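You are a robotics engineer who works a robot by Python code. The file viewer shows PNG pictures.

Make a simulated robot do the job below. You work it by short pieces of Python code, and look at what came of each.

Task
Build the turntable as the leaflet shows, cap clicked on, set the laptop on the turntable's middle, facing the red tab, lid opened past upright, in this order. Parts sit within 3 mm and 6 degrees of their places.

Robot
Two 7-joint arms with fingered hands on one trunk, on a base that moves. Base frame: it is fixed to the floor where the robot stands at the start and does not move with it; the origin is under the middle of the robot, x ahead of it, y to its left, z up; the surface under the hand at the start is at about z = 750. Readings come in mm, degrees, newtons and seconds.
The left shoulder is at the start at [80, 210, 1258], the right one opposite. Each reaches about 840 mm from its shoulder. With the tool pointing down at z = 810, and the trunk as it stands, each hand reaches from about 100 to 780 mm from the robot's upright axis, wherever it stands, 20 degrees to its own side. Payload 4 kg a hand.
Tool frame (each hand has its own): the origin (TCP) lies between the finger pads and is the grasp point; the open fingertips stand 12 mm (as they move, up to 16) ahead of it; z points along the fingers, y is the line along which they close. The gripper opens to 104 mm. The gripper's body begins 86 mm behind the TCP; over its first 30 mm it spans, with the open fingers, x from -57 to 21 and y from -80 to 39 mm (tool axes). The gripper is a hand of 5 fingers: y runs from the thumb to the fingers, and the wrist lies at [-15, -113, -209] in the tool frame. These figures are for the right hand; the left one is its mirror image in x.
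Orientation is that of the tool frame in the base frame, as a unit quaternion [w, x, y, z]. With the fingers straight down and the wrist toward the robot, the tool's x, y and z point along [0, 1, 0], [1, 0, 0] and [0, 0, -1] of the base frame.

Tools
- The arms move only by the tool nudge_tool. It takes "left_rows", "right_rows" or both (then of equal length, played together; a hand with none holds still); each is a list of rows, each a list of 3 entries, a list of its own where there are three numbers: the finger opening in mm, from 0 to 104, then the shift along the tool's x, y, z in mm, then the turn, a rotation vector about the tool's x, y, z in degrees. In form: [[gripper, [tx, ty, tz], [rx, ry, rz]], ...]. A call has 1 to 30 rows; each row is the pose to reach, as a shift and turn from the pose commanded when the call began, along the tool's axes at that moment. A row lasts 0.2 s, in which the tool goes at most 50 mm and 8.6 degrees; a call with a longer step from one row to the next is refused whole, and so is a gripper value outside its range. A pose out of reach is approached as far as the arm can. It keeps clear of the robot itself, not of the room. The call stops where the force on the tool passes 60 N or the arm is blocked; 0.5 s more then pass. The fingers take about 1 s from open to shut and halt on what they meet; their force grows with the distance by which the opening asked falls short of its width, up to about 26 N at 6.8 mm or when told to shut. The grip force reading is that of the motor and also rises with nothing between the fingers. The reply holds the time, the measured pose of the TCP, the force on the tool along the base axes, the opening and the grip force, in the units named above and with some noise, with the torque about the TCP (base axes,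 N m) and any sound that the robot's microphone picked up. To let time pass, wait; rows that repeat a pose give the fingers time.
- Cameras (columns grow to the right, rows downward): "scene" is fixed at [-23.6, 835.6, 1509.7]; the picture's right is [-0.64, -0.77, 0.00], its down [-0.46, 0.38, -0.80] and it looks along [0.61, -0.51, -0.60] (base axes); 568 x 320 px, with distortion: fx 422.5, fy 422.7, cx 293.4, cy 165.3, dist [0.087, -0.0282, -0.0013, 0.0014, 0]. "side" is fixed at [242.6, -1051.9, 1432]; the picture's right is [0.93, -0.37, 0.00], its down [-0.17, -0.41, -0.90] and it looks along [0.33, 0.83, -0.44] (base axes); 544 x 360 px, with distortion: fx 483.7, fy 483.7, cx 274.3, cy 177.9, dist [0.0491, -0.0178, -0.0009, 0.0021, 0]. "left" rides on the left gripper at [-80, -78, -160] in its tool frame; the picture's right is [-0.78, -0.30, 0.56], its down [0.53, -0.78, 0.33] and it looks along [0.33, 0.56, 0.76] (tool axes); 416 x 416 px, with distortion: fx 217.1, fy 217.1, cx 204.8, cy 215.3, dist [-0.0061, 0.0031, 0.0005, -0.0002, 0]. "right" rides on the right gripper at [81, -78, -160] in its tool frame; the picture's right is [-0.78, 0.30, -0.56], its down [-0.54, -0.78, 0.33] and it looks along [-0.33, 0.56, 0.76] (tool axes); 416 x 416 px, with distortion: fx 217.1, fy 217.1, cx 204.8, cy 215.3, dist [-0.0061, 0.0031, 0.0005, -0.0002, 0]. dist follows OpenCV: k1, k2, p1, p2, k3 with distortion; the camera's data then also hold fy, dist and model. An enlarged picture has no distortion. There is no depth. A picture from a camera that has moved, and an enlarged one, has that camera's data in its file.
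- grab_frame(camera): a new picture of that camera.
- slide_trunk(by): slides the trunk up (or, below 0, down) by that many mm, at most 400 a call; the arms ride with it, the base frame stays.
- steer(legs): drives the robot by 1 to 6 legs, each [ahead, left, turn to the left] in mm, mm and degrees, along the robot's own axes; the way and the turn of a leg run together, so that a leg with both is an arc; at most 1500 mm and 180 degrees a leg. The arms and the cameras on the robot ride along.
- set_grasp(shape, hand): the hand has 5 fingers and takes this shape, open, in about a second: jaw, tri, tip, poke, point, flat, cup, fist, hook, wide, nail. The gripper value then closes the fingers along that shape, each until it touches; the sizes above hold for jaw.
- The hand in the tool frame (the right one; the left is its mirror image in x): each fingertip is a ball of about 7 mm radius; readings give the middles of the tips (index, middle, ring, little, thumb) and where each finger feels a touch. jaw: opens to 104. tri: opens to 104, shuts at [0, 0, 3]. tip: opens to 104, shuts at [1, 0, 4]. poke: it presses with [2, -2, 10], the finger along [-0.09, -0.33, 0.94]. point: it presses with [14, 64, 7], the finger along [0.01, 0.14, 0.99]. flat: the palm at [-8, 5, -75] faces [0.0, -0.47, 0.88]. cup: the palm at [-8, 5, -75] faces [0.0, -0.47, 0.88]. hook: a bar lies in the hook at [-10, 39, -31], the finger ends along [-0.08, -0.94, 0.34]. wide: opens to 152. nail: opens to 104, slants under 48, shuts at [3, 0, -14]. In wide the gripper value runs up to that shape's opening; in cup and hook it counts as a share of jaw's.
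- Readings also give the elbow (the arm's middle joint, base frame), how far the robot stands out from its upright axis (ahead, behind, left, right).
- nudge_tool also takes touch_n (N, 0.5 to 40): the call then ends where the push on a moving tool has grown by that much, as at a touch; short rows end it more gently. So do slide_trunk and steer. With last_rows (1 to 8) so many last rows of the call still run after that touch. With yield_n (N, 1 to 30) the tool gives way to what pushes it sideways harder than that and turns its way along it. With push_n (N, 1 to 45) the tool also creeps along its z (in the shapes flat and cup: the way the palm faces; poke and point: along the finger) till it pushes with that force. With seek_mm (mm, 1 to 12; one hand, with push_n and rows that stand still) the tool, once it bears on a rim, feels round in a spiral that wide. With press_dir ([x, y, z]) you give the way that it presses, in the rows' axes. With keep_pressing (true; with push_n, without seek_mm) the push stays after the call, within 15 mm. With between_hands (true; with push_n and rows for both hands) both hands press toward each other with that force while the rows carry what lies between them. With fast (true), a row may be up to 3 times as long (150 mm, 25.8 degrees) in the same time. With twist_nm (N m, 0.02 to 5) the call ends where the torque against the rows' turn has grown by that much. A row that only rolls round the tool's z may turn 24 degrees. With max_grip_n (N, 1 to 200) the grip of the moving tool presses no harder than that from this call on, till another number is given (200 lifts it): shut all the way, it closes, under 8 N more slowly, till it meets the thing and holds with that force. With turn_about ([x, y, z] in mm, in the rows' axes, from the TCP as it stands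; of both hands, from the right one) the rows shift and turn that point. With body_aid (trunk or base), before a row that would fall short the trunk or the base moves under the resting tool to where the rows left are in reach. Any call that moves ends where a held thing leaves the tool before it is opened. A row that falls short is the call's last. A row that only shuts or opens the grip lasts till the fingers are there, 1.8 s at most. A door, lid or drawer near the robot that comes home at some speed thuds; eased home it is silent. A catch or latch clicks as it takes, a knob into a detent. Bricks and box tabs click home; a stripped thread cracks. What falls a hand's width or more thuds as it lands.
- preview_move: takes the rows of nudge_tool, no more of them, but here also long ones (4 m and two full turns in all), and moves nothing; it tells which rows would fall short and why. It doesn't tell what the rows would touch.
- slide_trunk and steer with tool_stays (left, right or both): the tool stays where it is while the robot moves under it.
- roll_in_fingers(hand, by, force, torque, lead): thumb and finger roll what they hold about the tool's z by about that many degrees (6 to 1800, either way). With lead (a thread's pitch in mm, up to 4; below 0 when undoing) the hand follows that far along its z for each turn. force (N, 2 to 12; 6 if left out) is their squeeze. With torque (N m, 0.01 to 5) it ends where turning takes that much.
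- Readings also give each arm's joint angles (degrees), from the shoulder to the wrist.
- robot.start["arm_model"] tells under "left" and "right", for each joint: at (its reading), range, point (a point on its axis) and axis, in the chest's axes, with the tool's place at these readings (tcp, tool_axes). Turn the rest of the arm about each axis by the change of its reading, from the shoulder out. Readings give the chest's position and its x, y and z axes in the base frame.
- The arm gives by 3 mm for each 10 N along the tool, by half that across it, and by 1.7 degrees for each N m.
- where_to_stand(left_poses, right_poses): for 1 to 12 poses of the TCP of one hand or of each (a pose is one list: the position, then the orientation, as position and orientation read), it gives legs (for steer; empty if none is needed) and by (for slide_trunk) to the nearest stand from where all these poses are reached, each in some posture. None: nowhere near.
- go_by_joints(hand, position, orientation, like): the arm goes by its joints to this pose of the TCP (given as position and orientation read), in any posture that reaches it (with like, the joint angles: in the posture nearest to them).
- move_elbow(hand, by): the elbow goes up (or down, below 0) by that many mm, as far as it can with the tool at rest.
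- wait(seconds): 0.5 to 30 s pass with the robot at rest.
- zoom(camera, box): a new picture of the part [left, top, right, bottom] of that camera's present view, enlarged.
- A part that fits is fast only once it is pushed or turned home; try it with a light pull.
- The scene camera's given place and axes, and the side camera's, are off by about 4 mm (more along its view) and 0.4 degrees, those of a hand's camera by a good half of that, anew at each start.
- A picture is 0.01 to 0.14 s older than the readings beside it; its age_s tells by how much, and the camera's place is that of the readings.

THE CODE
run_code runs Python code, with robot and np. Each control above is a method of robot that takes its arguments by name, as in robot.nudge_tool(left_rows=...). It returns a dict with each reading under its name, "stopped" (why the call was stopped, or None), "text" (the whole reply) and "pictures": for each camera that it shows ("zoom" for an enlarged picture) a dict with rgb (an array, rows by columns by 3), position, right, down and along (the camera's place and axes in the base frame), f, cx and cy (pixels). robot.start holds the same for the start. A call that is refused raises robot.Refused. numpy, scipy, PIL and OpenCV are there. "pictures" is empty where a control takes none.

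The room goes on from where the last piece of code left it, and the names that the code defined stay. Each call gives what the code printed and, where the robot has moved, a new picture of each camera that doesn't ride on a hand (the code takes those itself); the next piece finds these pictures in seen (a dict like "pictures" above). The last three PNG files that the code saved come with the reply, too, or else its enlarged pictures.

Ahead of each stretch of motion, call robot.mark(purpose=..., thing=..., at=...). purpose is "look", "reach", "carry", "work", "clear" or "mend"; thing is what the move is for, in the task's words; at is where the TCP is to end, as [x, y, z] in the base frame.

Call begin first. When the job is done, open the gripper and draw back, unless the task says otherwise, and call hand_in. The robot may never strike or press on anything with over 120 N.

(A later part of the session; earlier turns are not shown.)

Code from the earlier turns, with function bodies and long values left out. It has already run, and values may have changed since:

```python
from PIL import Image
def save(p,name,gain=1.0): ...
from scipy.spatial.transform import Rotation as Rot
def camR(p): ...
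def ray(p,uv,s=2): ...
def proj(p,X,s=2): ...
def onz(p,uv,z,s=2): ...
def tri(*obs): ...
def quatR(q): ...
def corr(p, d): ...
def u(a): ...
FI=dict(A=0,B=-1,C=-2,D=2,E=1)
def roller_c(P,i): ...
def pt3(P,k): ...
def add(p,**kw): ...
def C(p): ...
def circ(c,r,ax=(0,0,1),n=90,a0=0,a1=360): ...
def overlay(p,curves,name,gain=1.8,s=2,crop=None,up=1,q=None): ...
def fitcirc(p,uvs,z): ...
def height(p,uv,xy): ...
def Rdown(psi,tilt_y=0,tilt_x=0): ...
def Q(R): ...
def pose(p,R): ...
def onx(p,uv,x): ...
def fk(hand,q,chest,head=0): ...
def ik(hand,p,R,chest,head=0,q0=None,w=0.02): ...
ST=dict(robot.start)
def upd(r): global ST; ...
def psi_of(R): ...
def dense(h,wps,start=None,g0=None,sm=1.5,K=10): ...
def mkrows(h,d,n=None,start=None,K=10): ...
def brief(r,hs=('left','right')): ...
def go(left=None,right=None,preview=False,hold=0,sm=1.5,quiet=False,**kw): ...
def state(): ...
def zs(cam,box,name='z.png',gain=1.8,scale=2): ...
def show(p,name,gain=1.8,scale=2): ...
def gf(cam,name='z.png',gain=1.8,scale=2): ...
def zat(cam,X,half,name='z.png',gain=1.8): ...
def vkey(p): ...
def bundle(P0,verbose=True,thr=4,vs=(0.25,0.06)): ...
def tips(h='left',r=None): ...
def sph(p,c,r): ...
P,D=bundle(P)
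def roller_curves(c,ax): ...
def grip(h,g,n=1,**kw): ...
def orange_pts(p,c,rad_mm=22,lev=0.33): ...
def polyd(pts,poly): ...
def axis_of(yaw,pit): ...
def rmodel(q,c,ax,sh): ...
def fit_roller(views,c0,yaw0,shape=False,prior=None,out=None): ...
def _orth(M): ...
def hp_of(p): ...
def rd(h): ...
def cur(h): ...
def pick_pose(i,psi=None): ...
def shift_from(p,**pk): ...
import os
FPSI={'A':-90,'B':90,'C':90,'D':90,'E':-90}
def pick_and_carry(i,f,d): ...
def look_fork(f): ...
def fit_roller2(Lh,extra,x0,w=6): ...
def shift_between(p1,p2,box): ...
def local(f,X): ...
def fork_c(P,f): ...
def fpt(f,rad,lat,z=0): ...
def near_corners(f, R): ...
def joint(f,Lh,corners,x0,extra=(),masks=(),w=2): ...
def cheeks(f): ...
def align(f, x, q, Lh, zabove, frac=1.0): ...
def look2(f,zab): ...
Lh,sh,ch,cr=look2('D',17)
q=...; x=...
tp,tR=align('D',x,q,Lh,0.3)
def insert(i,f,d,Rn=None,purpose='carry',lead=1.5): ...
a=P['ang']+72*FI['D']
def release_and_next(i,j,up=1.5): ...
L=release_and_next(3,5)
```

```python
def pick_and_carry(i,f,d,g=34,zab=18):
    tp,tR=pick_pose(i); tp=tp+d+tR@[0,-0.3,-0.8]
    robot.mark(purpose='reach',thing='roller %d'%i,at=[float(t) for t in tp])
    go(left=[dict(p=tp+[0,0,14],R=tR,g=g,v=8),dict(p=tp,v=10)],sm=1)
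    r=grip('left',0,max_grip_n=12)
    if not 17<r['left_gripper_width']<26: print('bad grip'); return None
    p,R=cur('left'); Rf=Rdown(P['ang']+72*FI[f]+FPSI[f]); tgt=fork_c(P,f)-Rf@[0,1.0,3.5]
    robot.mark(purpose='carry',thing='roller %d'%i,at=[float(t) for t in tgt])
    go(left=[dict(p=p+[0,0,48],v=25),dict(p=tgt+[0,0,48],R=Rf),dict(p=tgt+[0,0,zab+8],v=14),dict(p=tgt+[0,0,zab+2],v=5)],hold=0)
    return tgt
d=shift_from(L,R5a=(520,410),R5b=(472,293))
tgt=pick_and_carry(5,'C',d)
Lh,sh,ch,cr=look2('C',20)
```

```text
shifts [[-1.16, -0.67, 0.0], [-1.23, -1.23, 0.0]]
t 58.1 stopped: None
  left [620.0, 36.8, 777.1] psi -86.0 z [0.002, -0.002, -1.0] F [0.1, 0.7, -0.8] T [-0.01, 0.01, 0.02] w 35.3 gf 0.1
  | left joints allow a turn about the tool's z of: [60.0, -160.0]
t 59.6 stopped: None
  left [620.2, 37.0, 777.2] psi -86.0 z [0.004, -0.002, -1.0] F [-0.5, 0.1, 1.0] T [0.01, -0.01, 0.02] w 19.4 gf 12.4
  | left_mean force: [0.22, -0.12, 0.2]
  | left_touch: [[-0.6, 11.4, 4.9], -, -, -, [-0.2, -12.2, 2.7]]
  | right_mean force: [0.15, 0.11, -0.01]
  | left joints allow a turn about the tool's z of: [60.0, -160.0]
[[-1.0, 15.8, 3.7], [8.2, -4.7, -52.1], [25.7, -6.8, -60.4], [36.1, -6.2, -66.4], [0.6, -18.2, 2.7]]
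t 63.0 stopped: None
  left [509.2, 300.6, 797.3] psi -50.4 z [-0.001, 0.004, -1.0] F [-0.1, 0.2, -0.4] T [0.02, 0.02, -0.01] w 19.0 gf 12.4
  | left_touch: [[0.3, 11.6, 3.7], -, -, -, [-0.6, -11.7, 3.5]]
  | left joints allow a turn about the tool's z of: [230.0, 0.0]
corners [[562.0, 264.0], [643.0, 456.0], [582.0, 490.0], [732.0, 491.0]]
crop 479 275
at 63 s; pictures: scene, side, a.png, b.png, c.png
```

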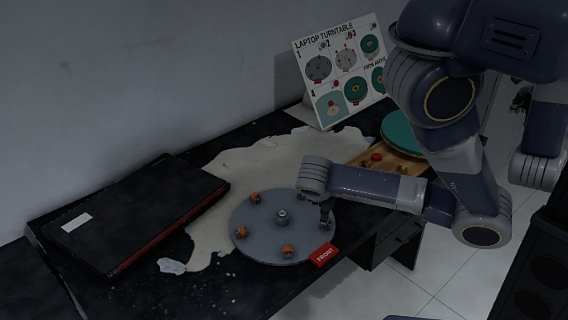

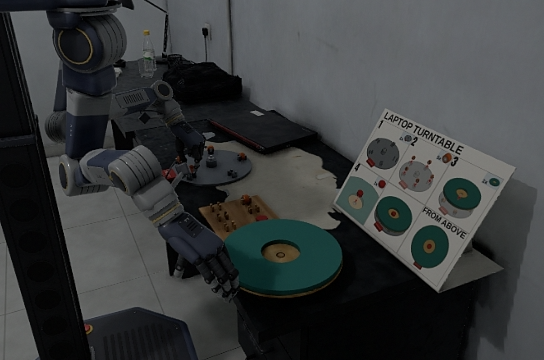

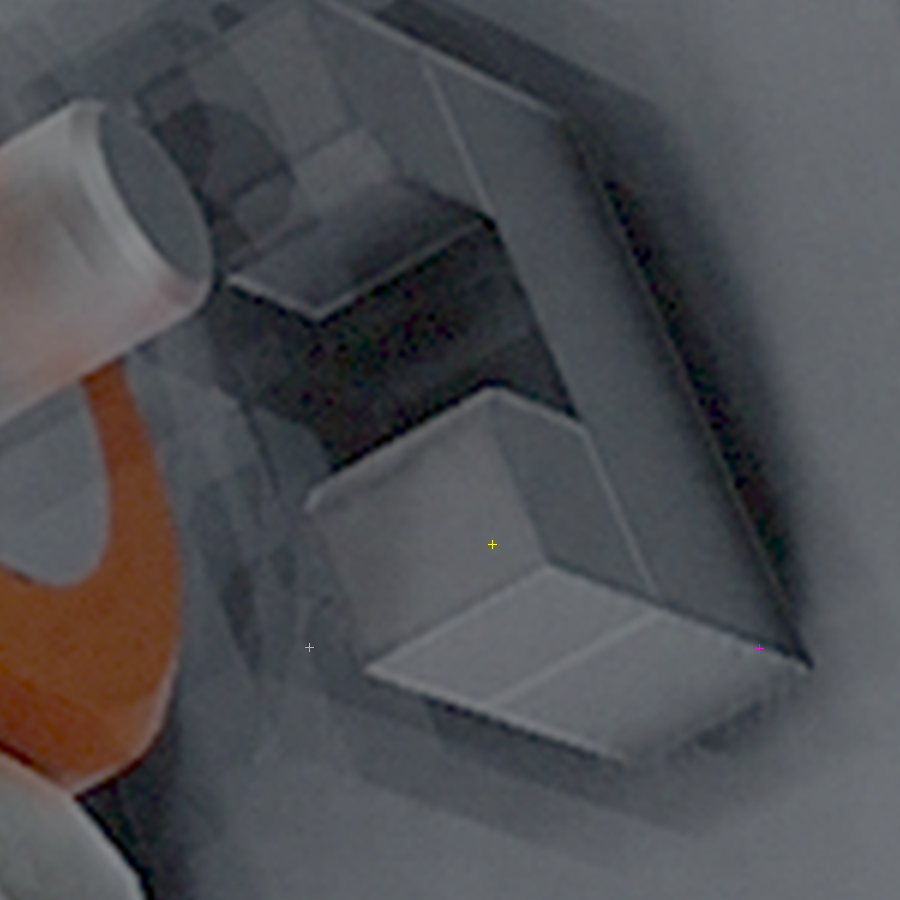

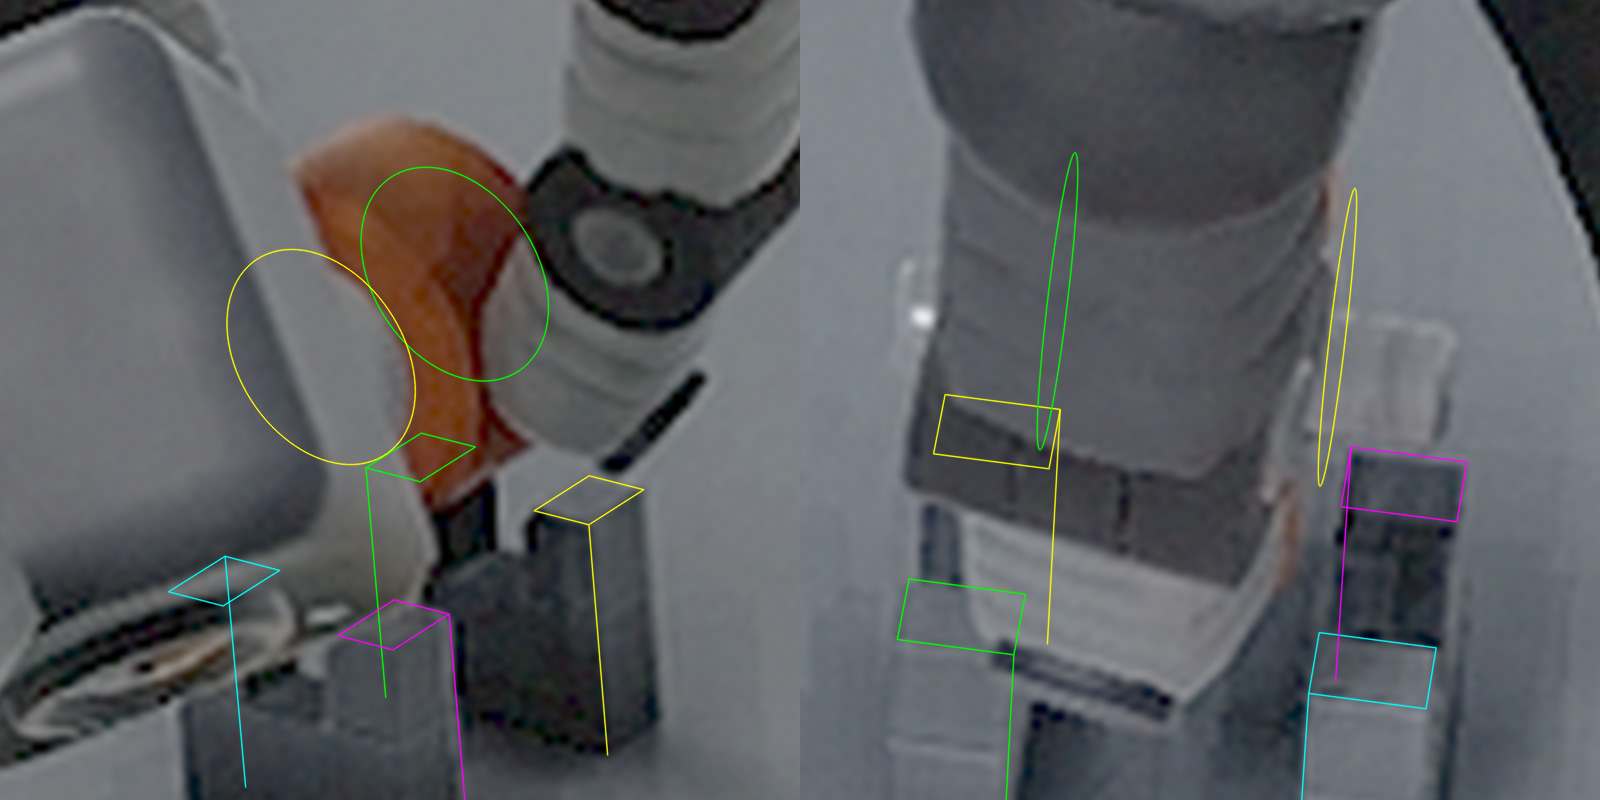

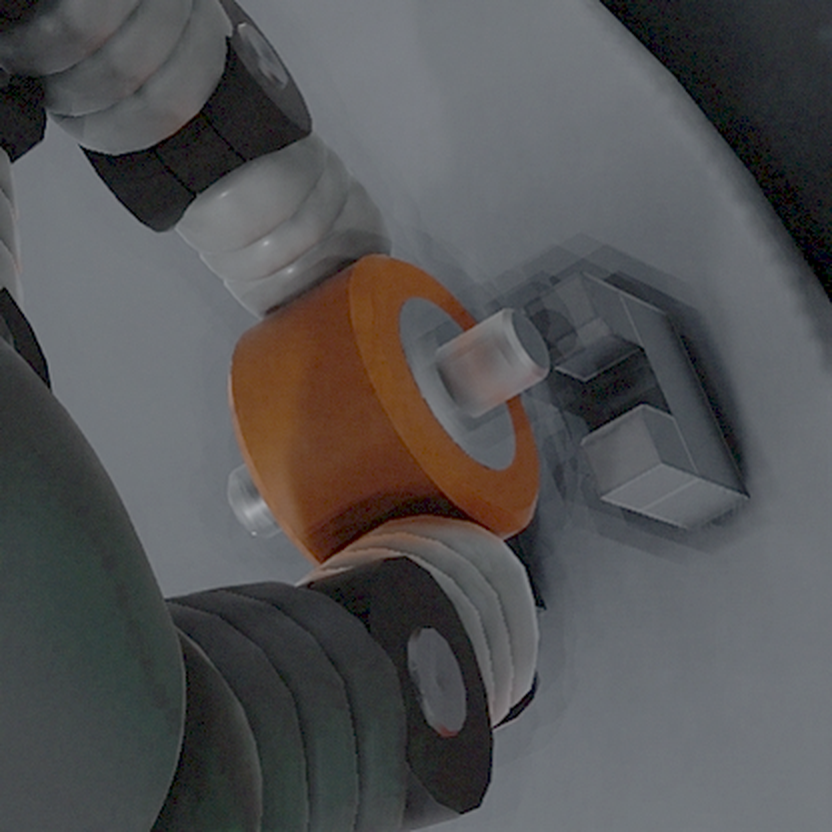

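```python
t,R=hp_of(Lh)
x,q=joint('C',Lh,[(581,272),cr((549,563)),cr((366,668)),cr((812,668))],np.r_[fork_c(P,'C')+[0,0,21],psi_of(R)+90,0],extra=[(ch,0,(561.2,324.3))],masks=[sh],w=3)
cs=cheeks('C')+roller_curves(x[:3],axis_of(x[3],x[4]))
overlay(sh,cs,'b.png',2.2,crop=(444,278,644,478),up=4); overlay(ch,cs,'c.png',2.2,crop=(468,240,668,440),up=4)
Image.fromarray(np.hstack([np.array(Image.open('b.png')),np.array(Image.open('c.png'))])).save('b.png'); os.remove('c.png')
overlay(Lh,cs,'a.png',2.2,q=q)
```

```text
fit [508.59, 302.77, 789.26, 39.07, -0.76, 1.1, -0.18, 1.25] diff [-0.23, -1.33, -18.84] rad,tan 1.03 0.88 yaw err -0.6 in tool [-0.2  0.2  6.6]
corner res [[-0.8, -0.5], [-0.4, 1.6], [-0.6, 0.8], [-0.4, 0.7]]
at 63 s; pictures: b.png, a.png
```

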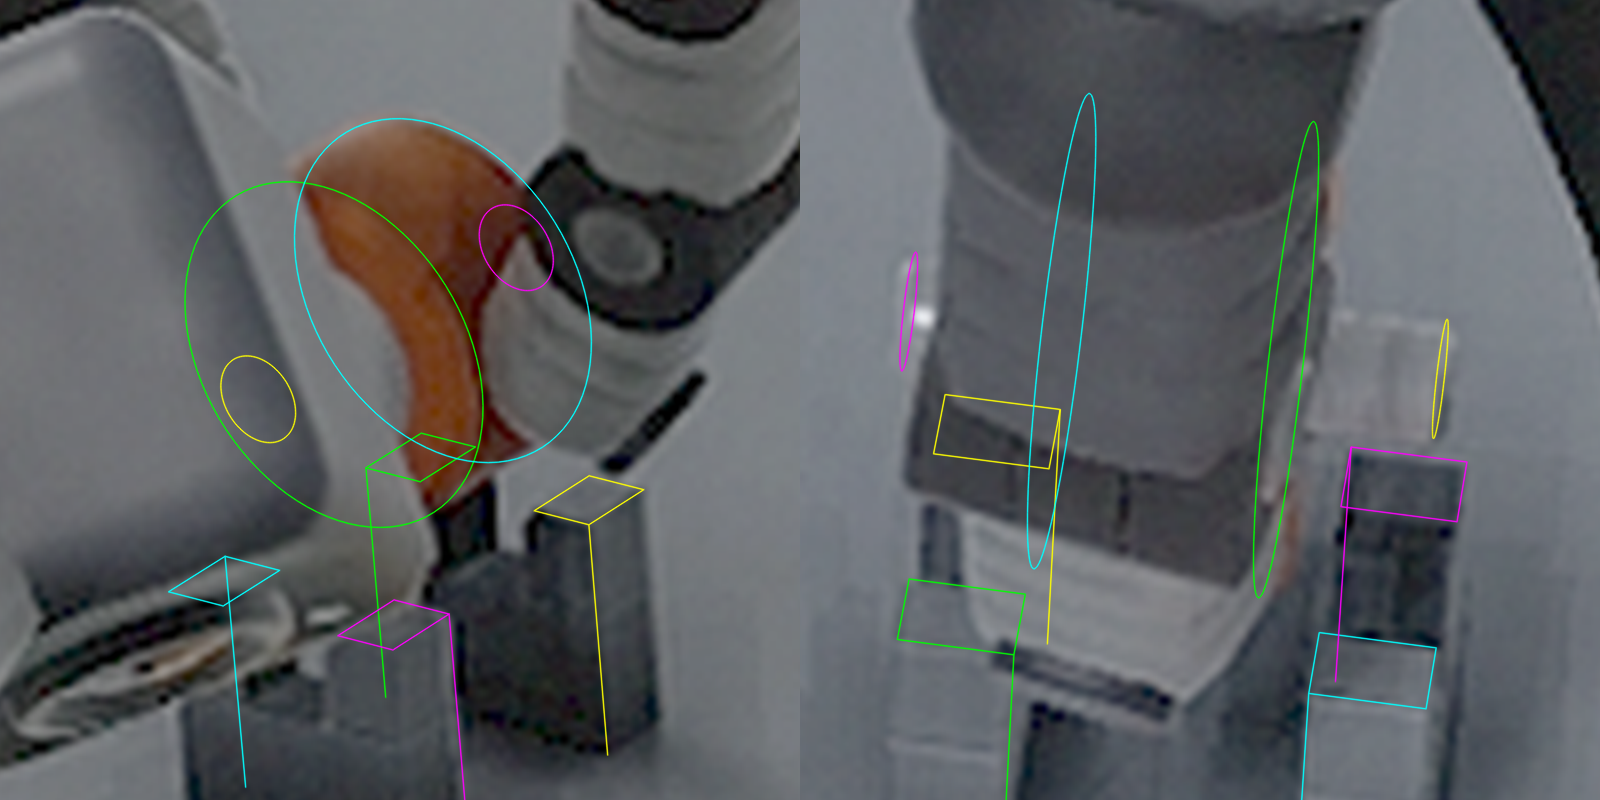

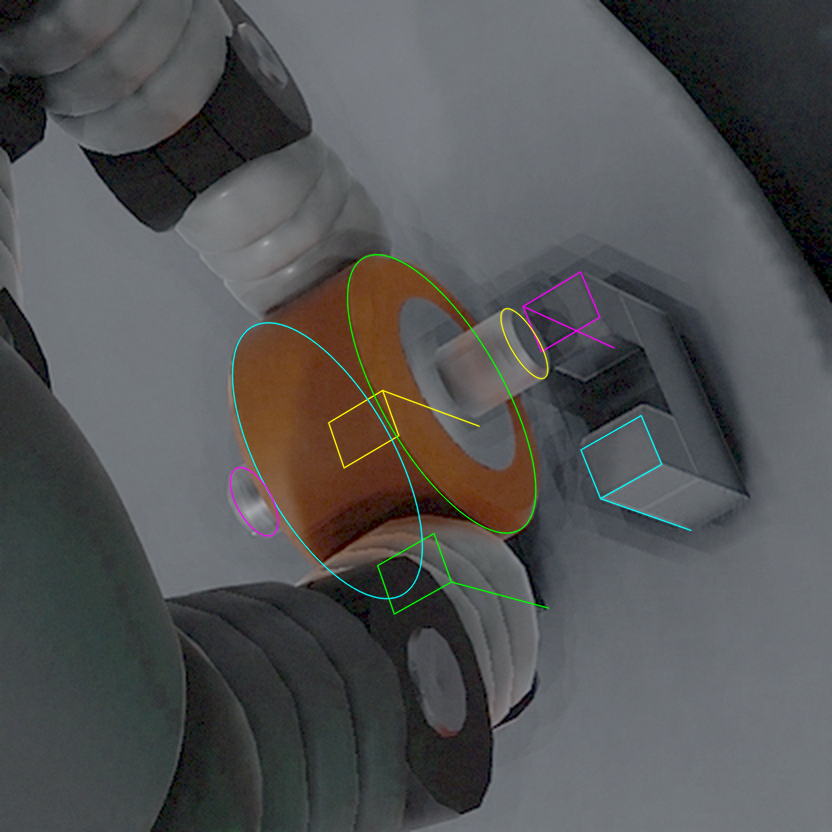

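```python
a=P['ang']+72*FI['C']; p,R=cur('left')
r=insert(4,'C',u(a)*0.9+u(a+90)*0.88+[0,0,-18.6],Rn=Rot.from_euler('z',0.5,degrees=True).as_matrix()@R,lead=2)
```

```text
t 64.6 stopped: stopped in row 6 (left hand): the force on the tool changed by as much as was asked; the commanded pose now lies on the row's line, as far along as the tool got
  left [508.8, 300.8, 792.2] psi -50.4 z [-0.001, 0.004, -1.0] F [0.2, -0.3, 0.4] T [0.01, -0.06, 0.01] w 18.6 gf 12.4
  | left_touch: [[0.3, 10.8, 4.0], -, -, -, [0.2, -12.0, 2.9]]
  | left joints allow a turn about the tool's z of: [240.0, 0.0]
  | stopped in row 6 (left hand): the force on the tool changed by as much as was asked; the commanded pose now lies on the row's line, as far along as the tool got
at 65 s; pictures: scene, side, a.png, b.png
```

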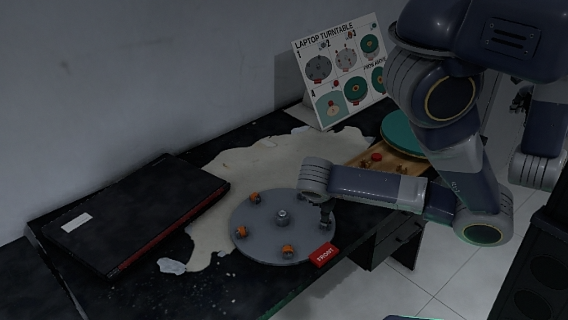

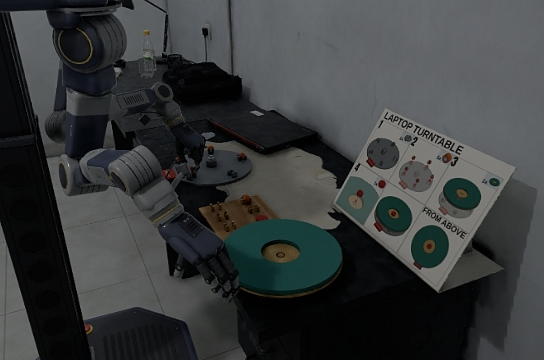

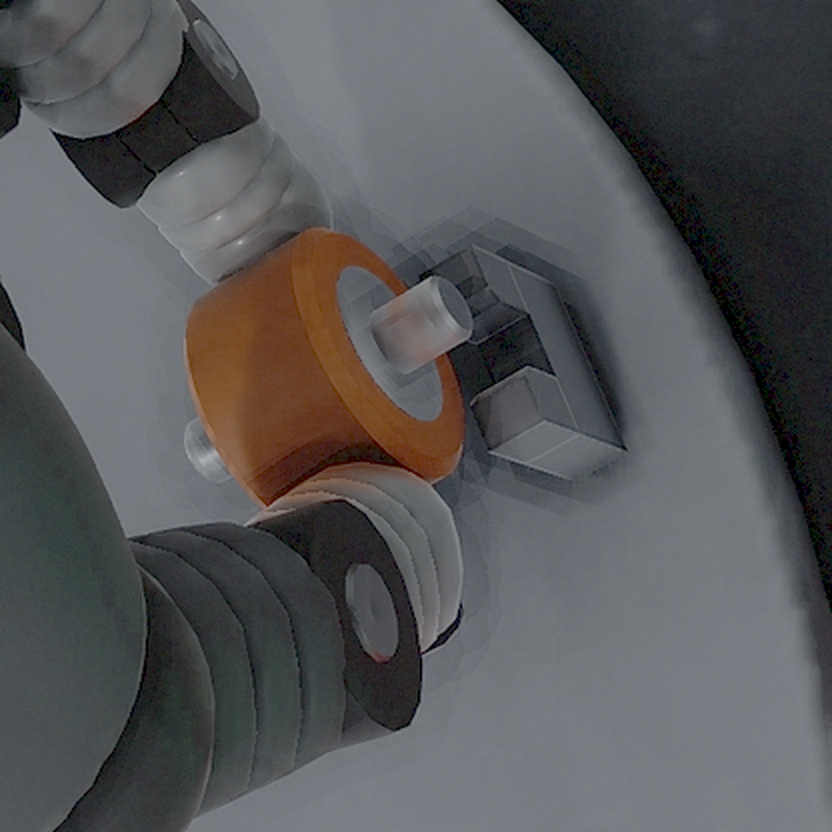

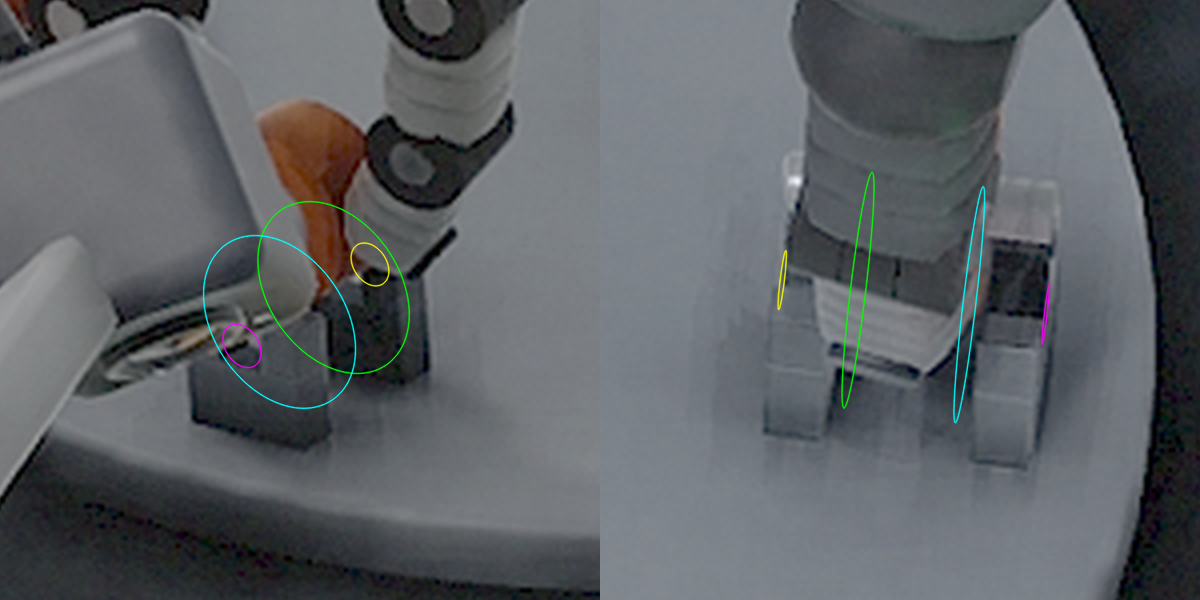

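```python
Lh,sh,ch,cr=look2('C',14.5); print(hp_of(Lh)[0])
```

```text
corners [[552.0, 258.0], [633.0, 455.0], [571.0, 490.0], [725.0, 489.0]]
crop 470 272
[508.8 301.2 791.5]
at 65 s; pictures: a.png, b.png, c.png
```

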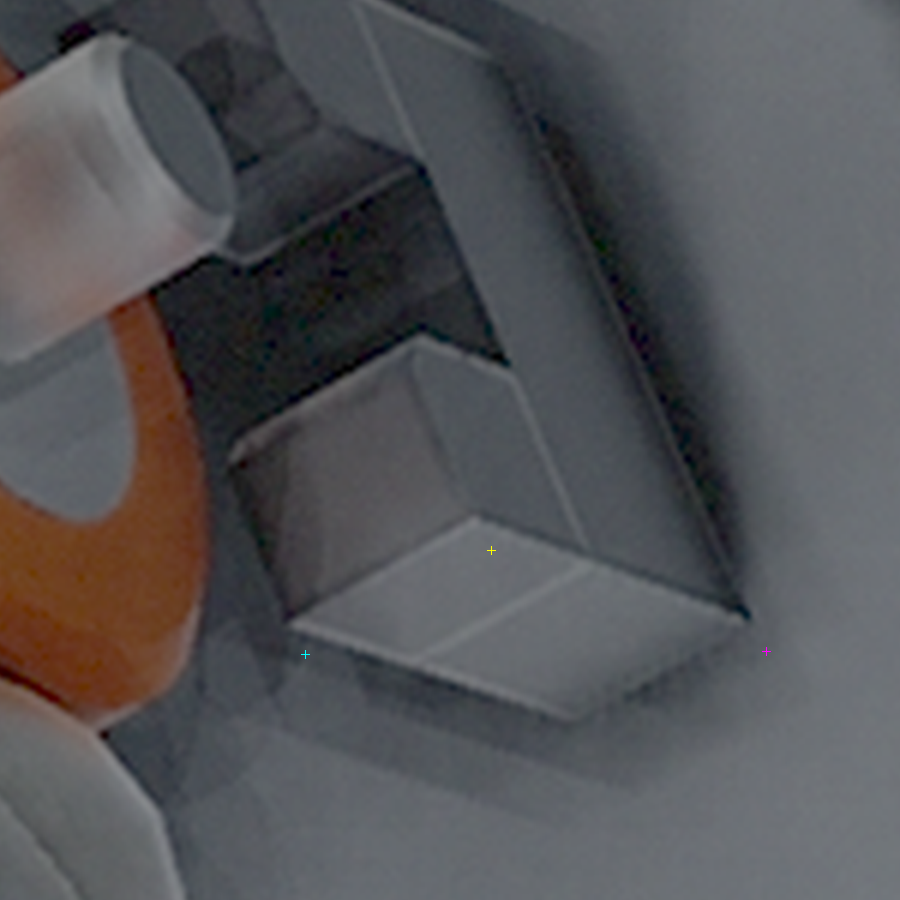

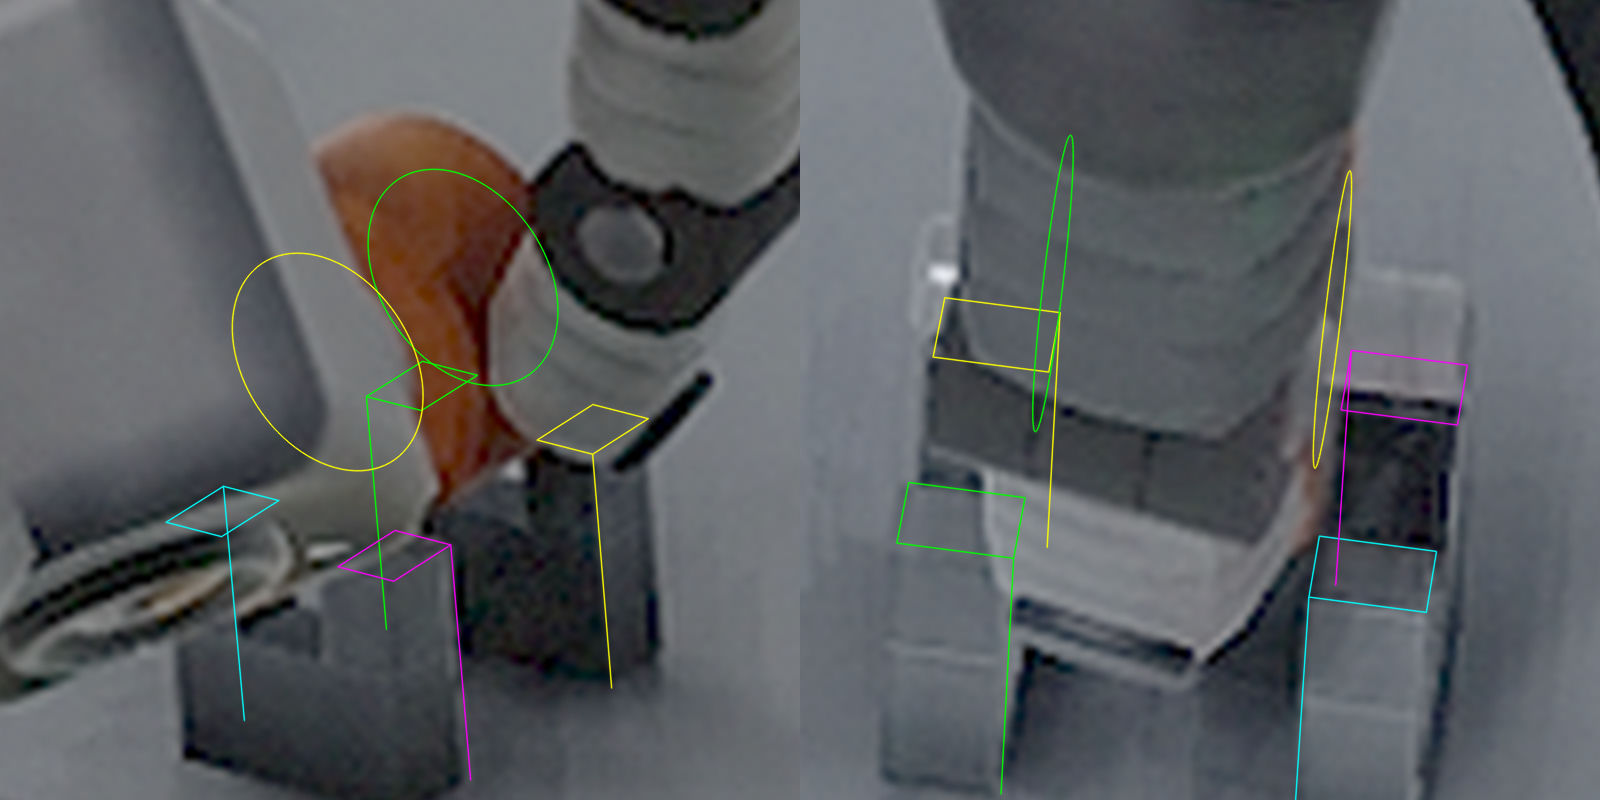

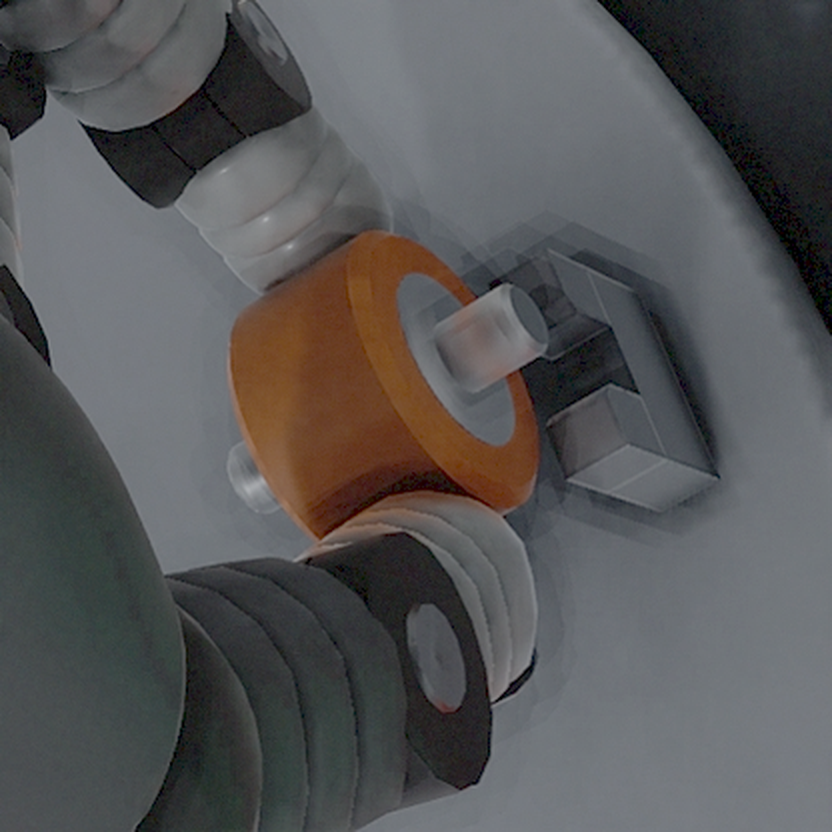

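```python
t,R=hp_of(Lh)
x,q=joint('C',Lh,[(549,249),cr((475,517)),cr((290,625)),cr((749,617))],np.r_[fork_c(P,'C')+[0,0,14.5],psi_of(R)+90,0],extra=[(ch,0,(565.5,315.6))],masks=[sh],w=3)
cs=cheeks('C')+roller_curves(x[:3],axis_of(x[3],x[4]))
overlay(Lh,cs,'a.png',2.2,q=q,crop=(200,200,750,560),up=2)
```

```text
fit [508.42, 301.46, 784.37, 38.93, -1.7, -0.51, 0.63, -0.37] diff [-0.07, -0.02, -13.96] rad,tan 0.06 -0.03 yaw err -0.8 in tool [-0.2  0.4  6.8]
corner res [[-2.3, -0.3], [-0.4, 0.7], [-0.7, -0.4], [-0.0, 1.9]]
at 65 s; pictures: a.png
```

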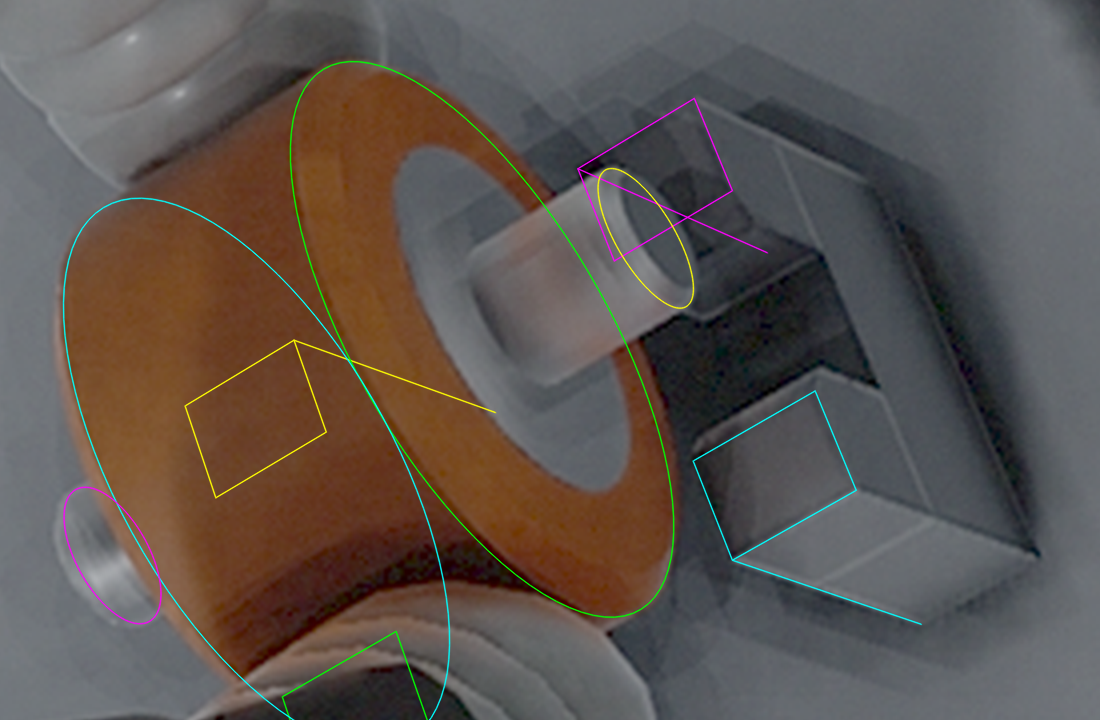

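```python
tp,tR=align('C',x,q,Lh,0.2); p,R=cur('left'); a=P['ang']+72*FI['C']
d=tp-p-u(a)*0.25; print(d)
def insert2(i,f,d,Rn,z1,purpose='carry',tn=3):
    p,R=cur('left')
    robot.mark(purpose=purpose,thing='roller %d'%i,at=[float(t) for t in p+d])
    r=go(left=[dict(p=p+[d[0],d[1],z1],R=Rn,v=3,n=2),dict(p=p+d+[0,0,10],v=2),dict(p=p+d,v=3.5)],touch_n=tn,sm=1)
    c=fork_c(P,f)
    L=zat('left',c,40,'a.png',2.2); s=zat('side',c,45,None); k=zat('scene',c,47,None)
    cs=roller_curves(c,u(P['ang']+72*FI[f]))
    overlay(s,cs,'b.png',2.2,crop=(394,208,694,508),up=2); overlay(k,cs,'c.png',2.2,crop=(418,170,718,470),up=2)
    Image.fromarray(np.hstack([np.array(Image.open('b.png')),np.array(Image.open('c.png'))])).save('b.png'); os.remove('c.png')
    return r
r=insert2(4,'C',d,tR,0.0)
```

```text
[ -0.    0.  -13.8]
t 66.7 stopped: None
  left [510.7, 299.8, 779.3] psi -49.4 z [0.021, 0.025, -0.999] F [1.5, -0.4, -0.3] T [0.01, -0.03, 0.02] w 18.5 gf 12.0
  | left_touch: [[0.4, 11.5, 3.9], -, -, -, [-0.6, -12.6, 3.7]]
  | left joints allow a turn about the tool's z of: [240.0, 0.0]
at 67 s; pictures: scene, side, a.png, b.png
```

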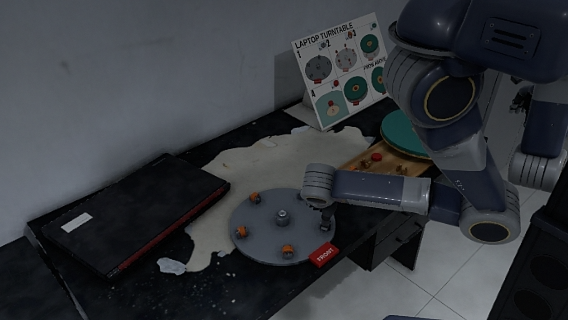

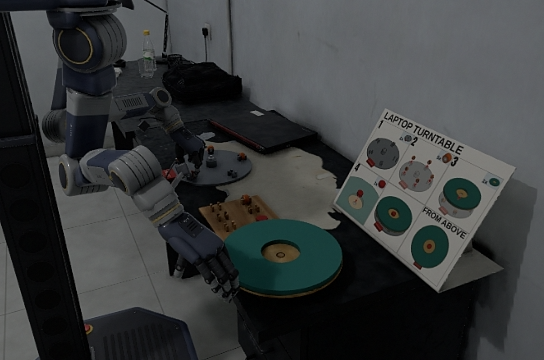

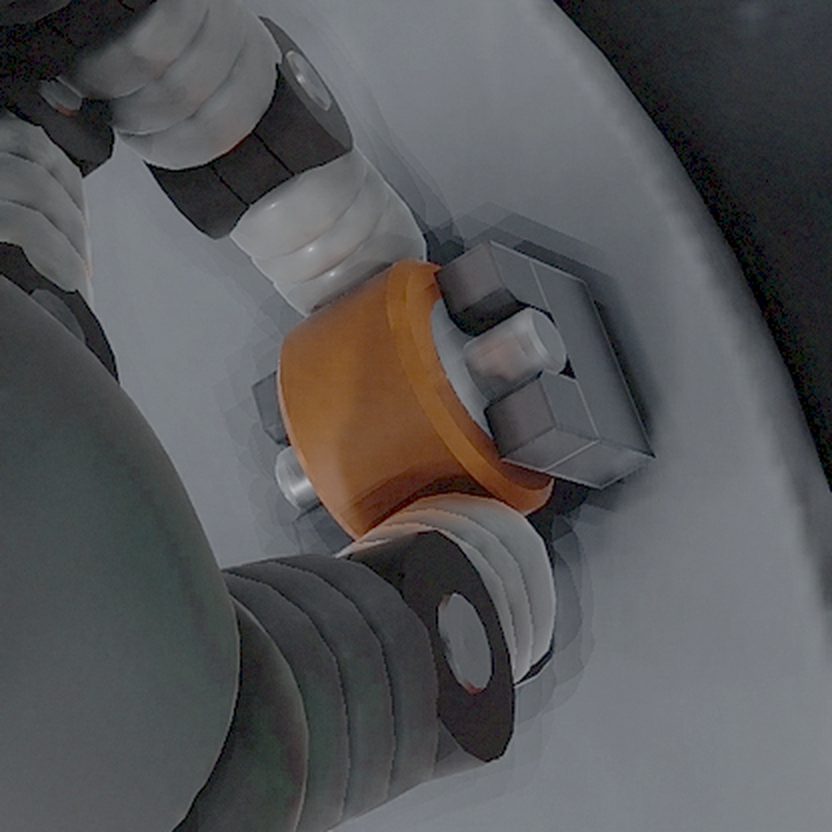

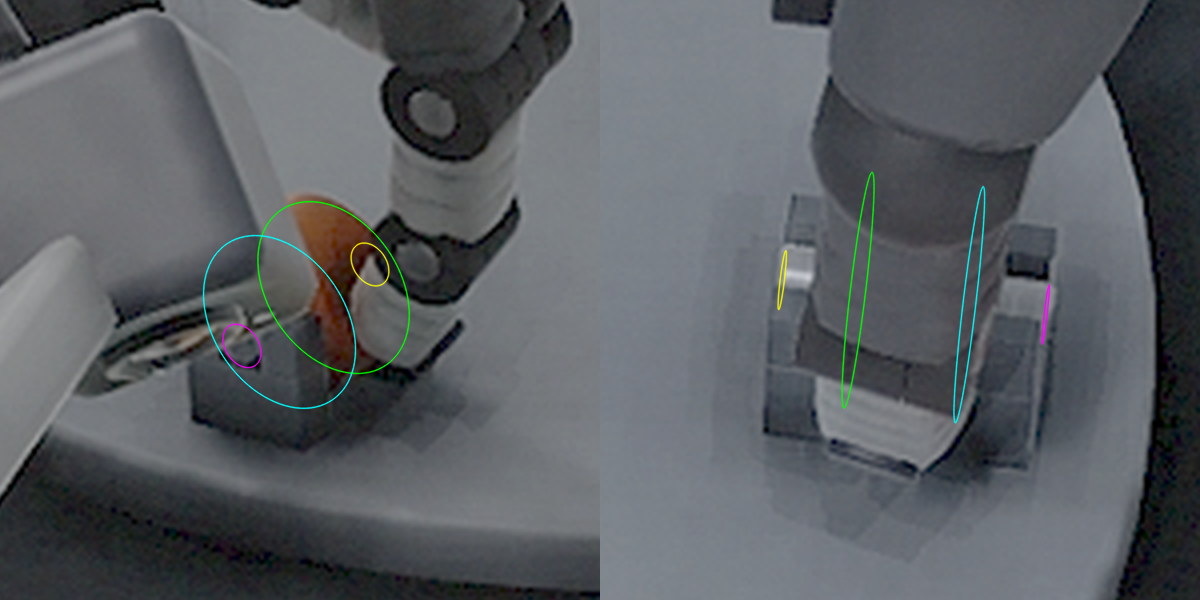

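```python
_pp=pick_pose
def release_and_next(i,j,name,up=0):
    p,R=cur('left')
    robot.mark(purpose='clear',thing='roller %d'%i,at=[float(t) for t in p+[0,0,30]])
    go(left=[dict(g=30,n=1),dict(p=p+[0,0,up],g=40,n=1),dict(n=1)],sm=0,quiet=True)
    tp,tR=pick_pose(j)
    robot.mark(purpose='reach',thing=name,at=[float(t) for t in tp])
    go(left=[dict(p=p+[0,0,45],v=25),dict(p=tp+[0,0,48],R=tR),dict(p=tp+[0,0,30],v=20)])
    print(cur('left')[0],tp, ST['left_elbow'],ST['left_joint angles'])
    L=zat('left',roller_c(P,j)+[0,0,770],45,None); ks=['R%da'%j,'R%db'%j]
    overlay(L,[pt3(P,k)[None] for k in ks],'a.png',2.2); print(proj(C(L),[pt3(P,k) for k in ks]))
    return L
L=release_and_next(4,4,'roller 5')
s7=zat('scene',[580,370,760],64,'b.png',2.0)
```

```text
t 71.3 stopped: None
  left [616.6, 92.6, 805.3] psi -86.3 z [-0.002, -0.002, -1.0] F [0.0, 0.1, 0.3] T [0.02, 0.01, 0.03] w 41.8 gf 0.1
  | left joints allow a turn about the tool's z of: [120.0, -210.0]
[616.3  93.5 804.1] [616.1  93.4 772.8] [411.6, 422.6, 997.0] [16.8, 32.0, -64.4, 74.5, 55.9, -63.4, -49.5]
[[511.3 419.9]
 [465.2 309.1]]
at 71 s; pictures: scene, side, a.png, b.png
```

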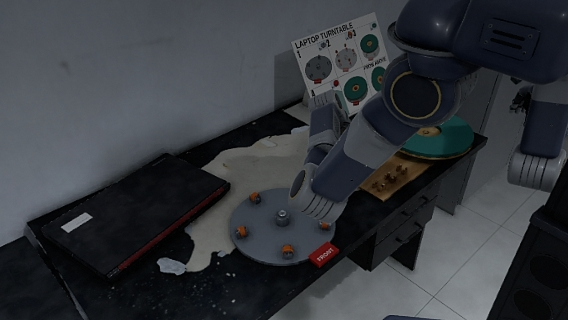

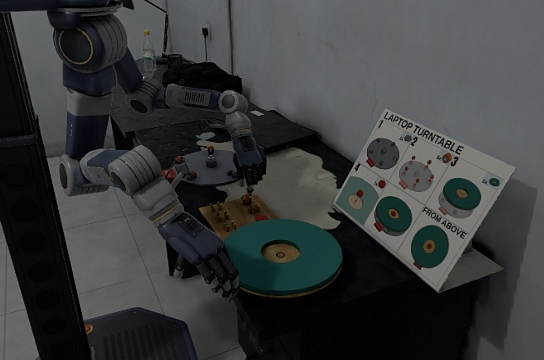

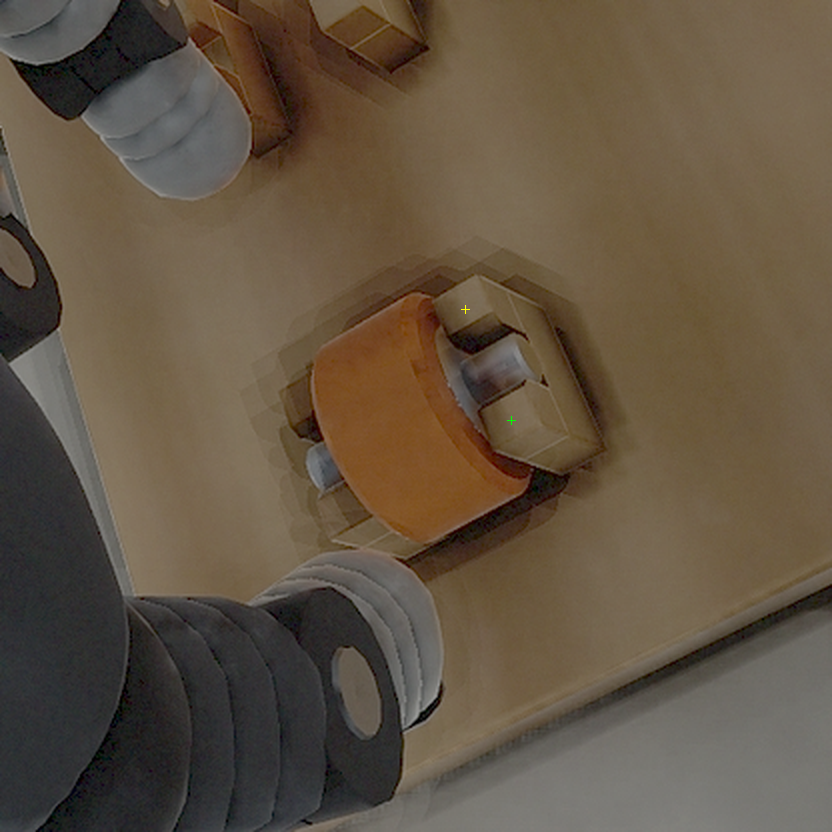

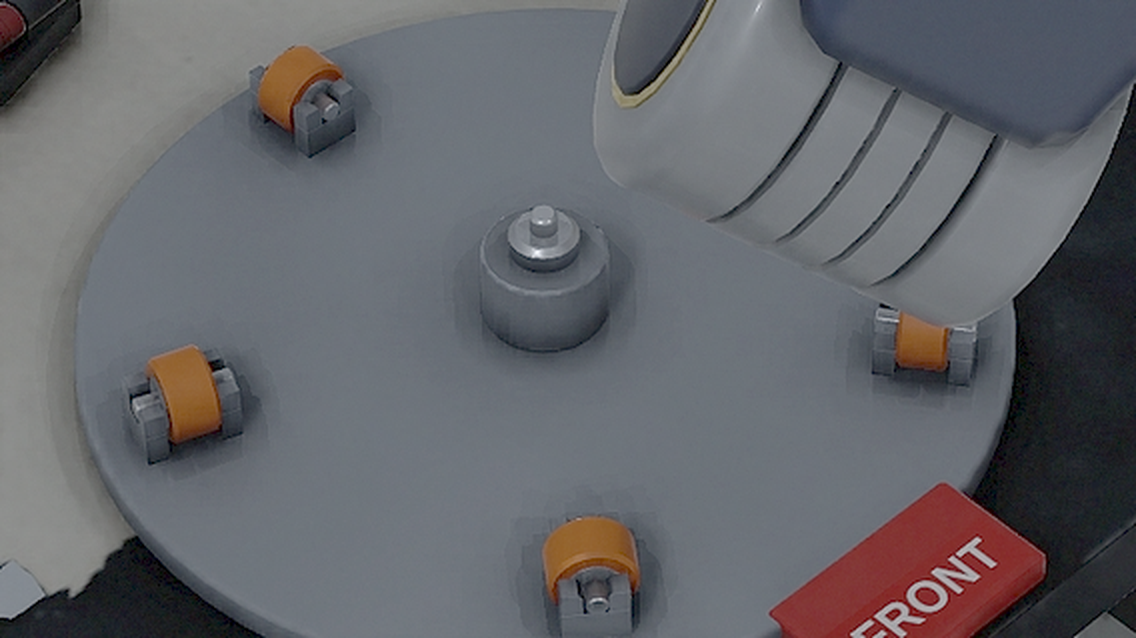

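```python
d=shift_from(L,R4a=(511,418),R4b=(464,305))
_pp0=pick_pose
def pick_pose(i,psi=None): return _pp0(4)
tgt=pick_and_carry(5,'B',d,g=38,zab=17)
pick_pose=_pp0
def look2(f,zab):
    c=fork_c(P,f)+[0,0,zab]
    Lh=zat('left',c-[0,0,zab*0.35],36,None); sh=zat('side',c,45,None); ch=zat('scene',c,47,None)
    t,R=hp_of(Lh); K=near_corners(f,R); uv=proj(C(Lh),K); print('corners',np.round(uv).tolist())
    x0,y0=((uv.max(0)+uv.min(0))/2-150).astype(int)
    overlay(Lh,[k[None] for k in K],'a.png',2.2,crop=(x0,y0,x0+300,y0+300),up=3); print('crop',x0,y0)
    cs=cheeks(f)+[circ(c+s*7.1*u(P['ang']+72*FI[f]),7.5,u(P['ang']+72*FI[f])) for s in(-1,1)]
    overlay(sh,cs,'b.png',2.2,crop=(444,278,644,478),up=4); overlay(ch,cs,'c.png',2.2,crop=(468,240,668,440),up=4)
    Image.fromarray(np.hstack([np.array(Image.open('b.png')),np.array(Image.open('c.png'))])).save('b.png'); os.remove('c.png')
    show(Lh,'c.png',2.2)
    return Lh,sh,ch,(lambda uv:(x0+uv[0]/3-0.33,y0+uv[1]/3-0.33))
Lh,sh,ch,cr=look2('B',18)
```

```text
shifts [[-0.04, -0.2, 0.0], [-0.03, -0.48, 0.0]]
t 72.7 stopped: None
  left [616.7, 91.7, 775.0] psi -86.3 z [-0.002, -0.004, -1.0] F [-0.1, -0.6, 0.3] T [-0.02, -0.01, -0.02] w 39.0 gf 0.0
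  | left joints allow a turn about the tool's z of: [90.0, -200.0]
t 74.4 stopped: None
  left [616.9, 91.8, 775.1] psi -86.3 z [-0.002, -0.004, -1.0] F [0.1, 0.8, 0.9] T [0.05, -0.02, 0.01] w 20.5 gf 12.4
  | left_mean force: [-0.05, 0.09, 0.14]
  | left_touch: [[-1.6, 12.1, 4.5], -, -, -, [-0.3, -12.1, 2.8]]
  | right_mean force: [-0.06, -0.01, -0.04]
  | left joints allow a turn about the tool's z of: [90.0, -200.0]
[[-1.1, 16.0, 3.9], [8.8, -2.9, -50.9], [24.3, -6.6, -59.4], [35.5, -7.8, -64.9], [0.4, -18.2, 2.7]]
t 78.8 stopped: None
  left [633.1, 268.2, 796.0] psi 21.3 z [-0.001, 0.003, -1.0] F [-0.3, 0.5, -0.5] T [0.02, -0.02, 0.01] w 20.2 gf 12.0
  | left_touch: [[0.3, 12.0, 3.5], -, -, -, [0.1, -11.9, 2.6]]
  | left joints allow a turn about the tool's z of: [240.0, -70.0]
corners [[559.0, 257.0], [639.0, 449.0], [578.0, 484.0], [730.0, 484.0]]
crop 494 220
at 79 s; pictures: scene, side, a.png, b.png, c.png
```

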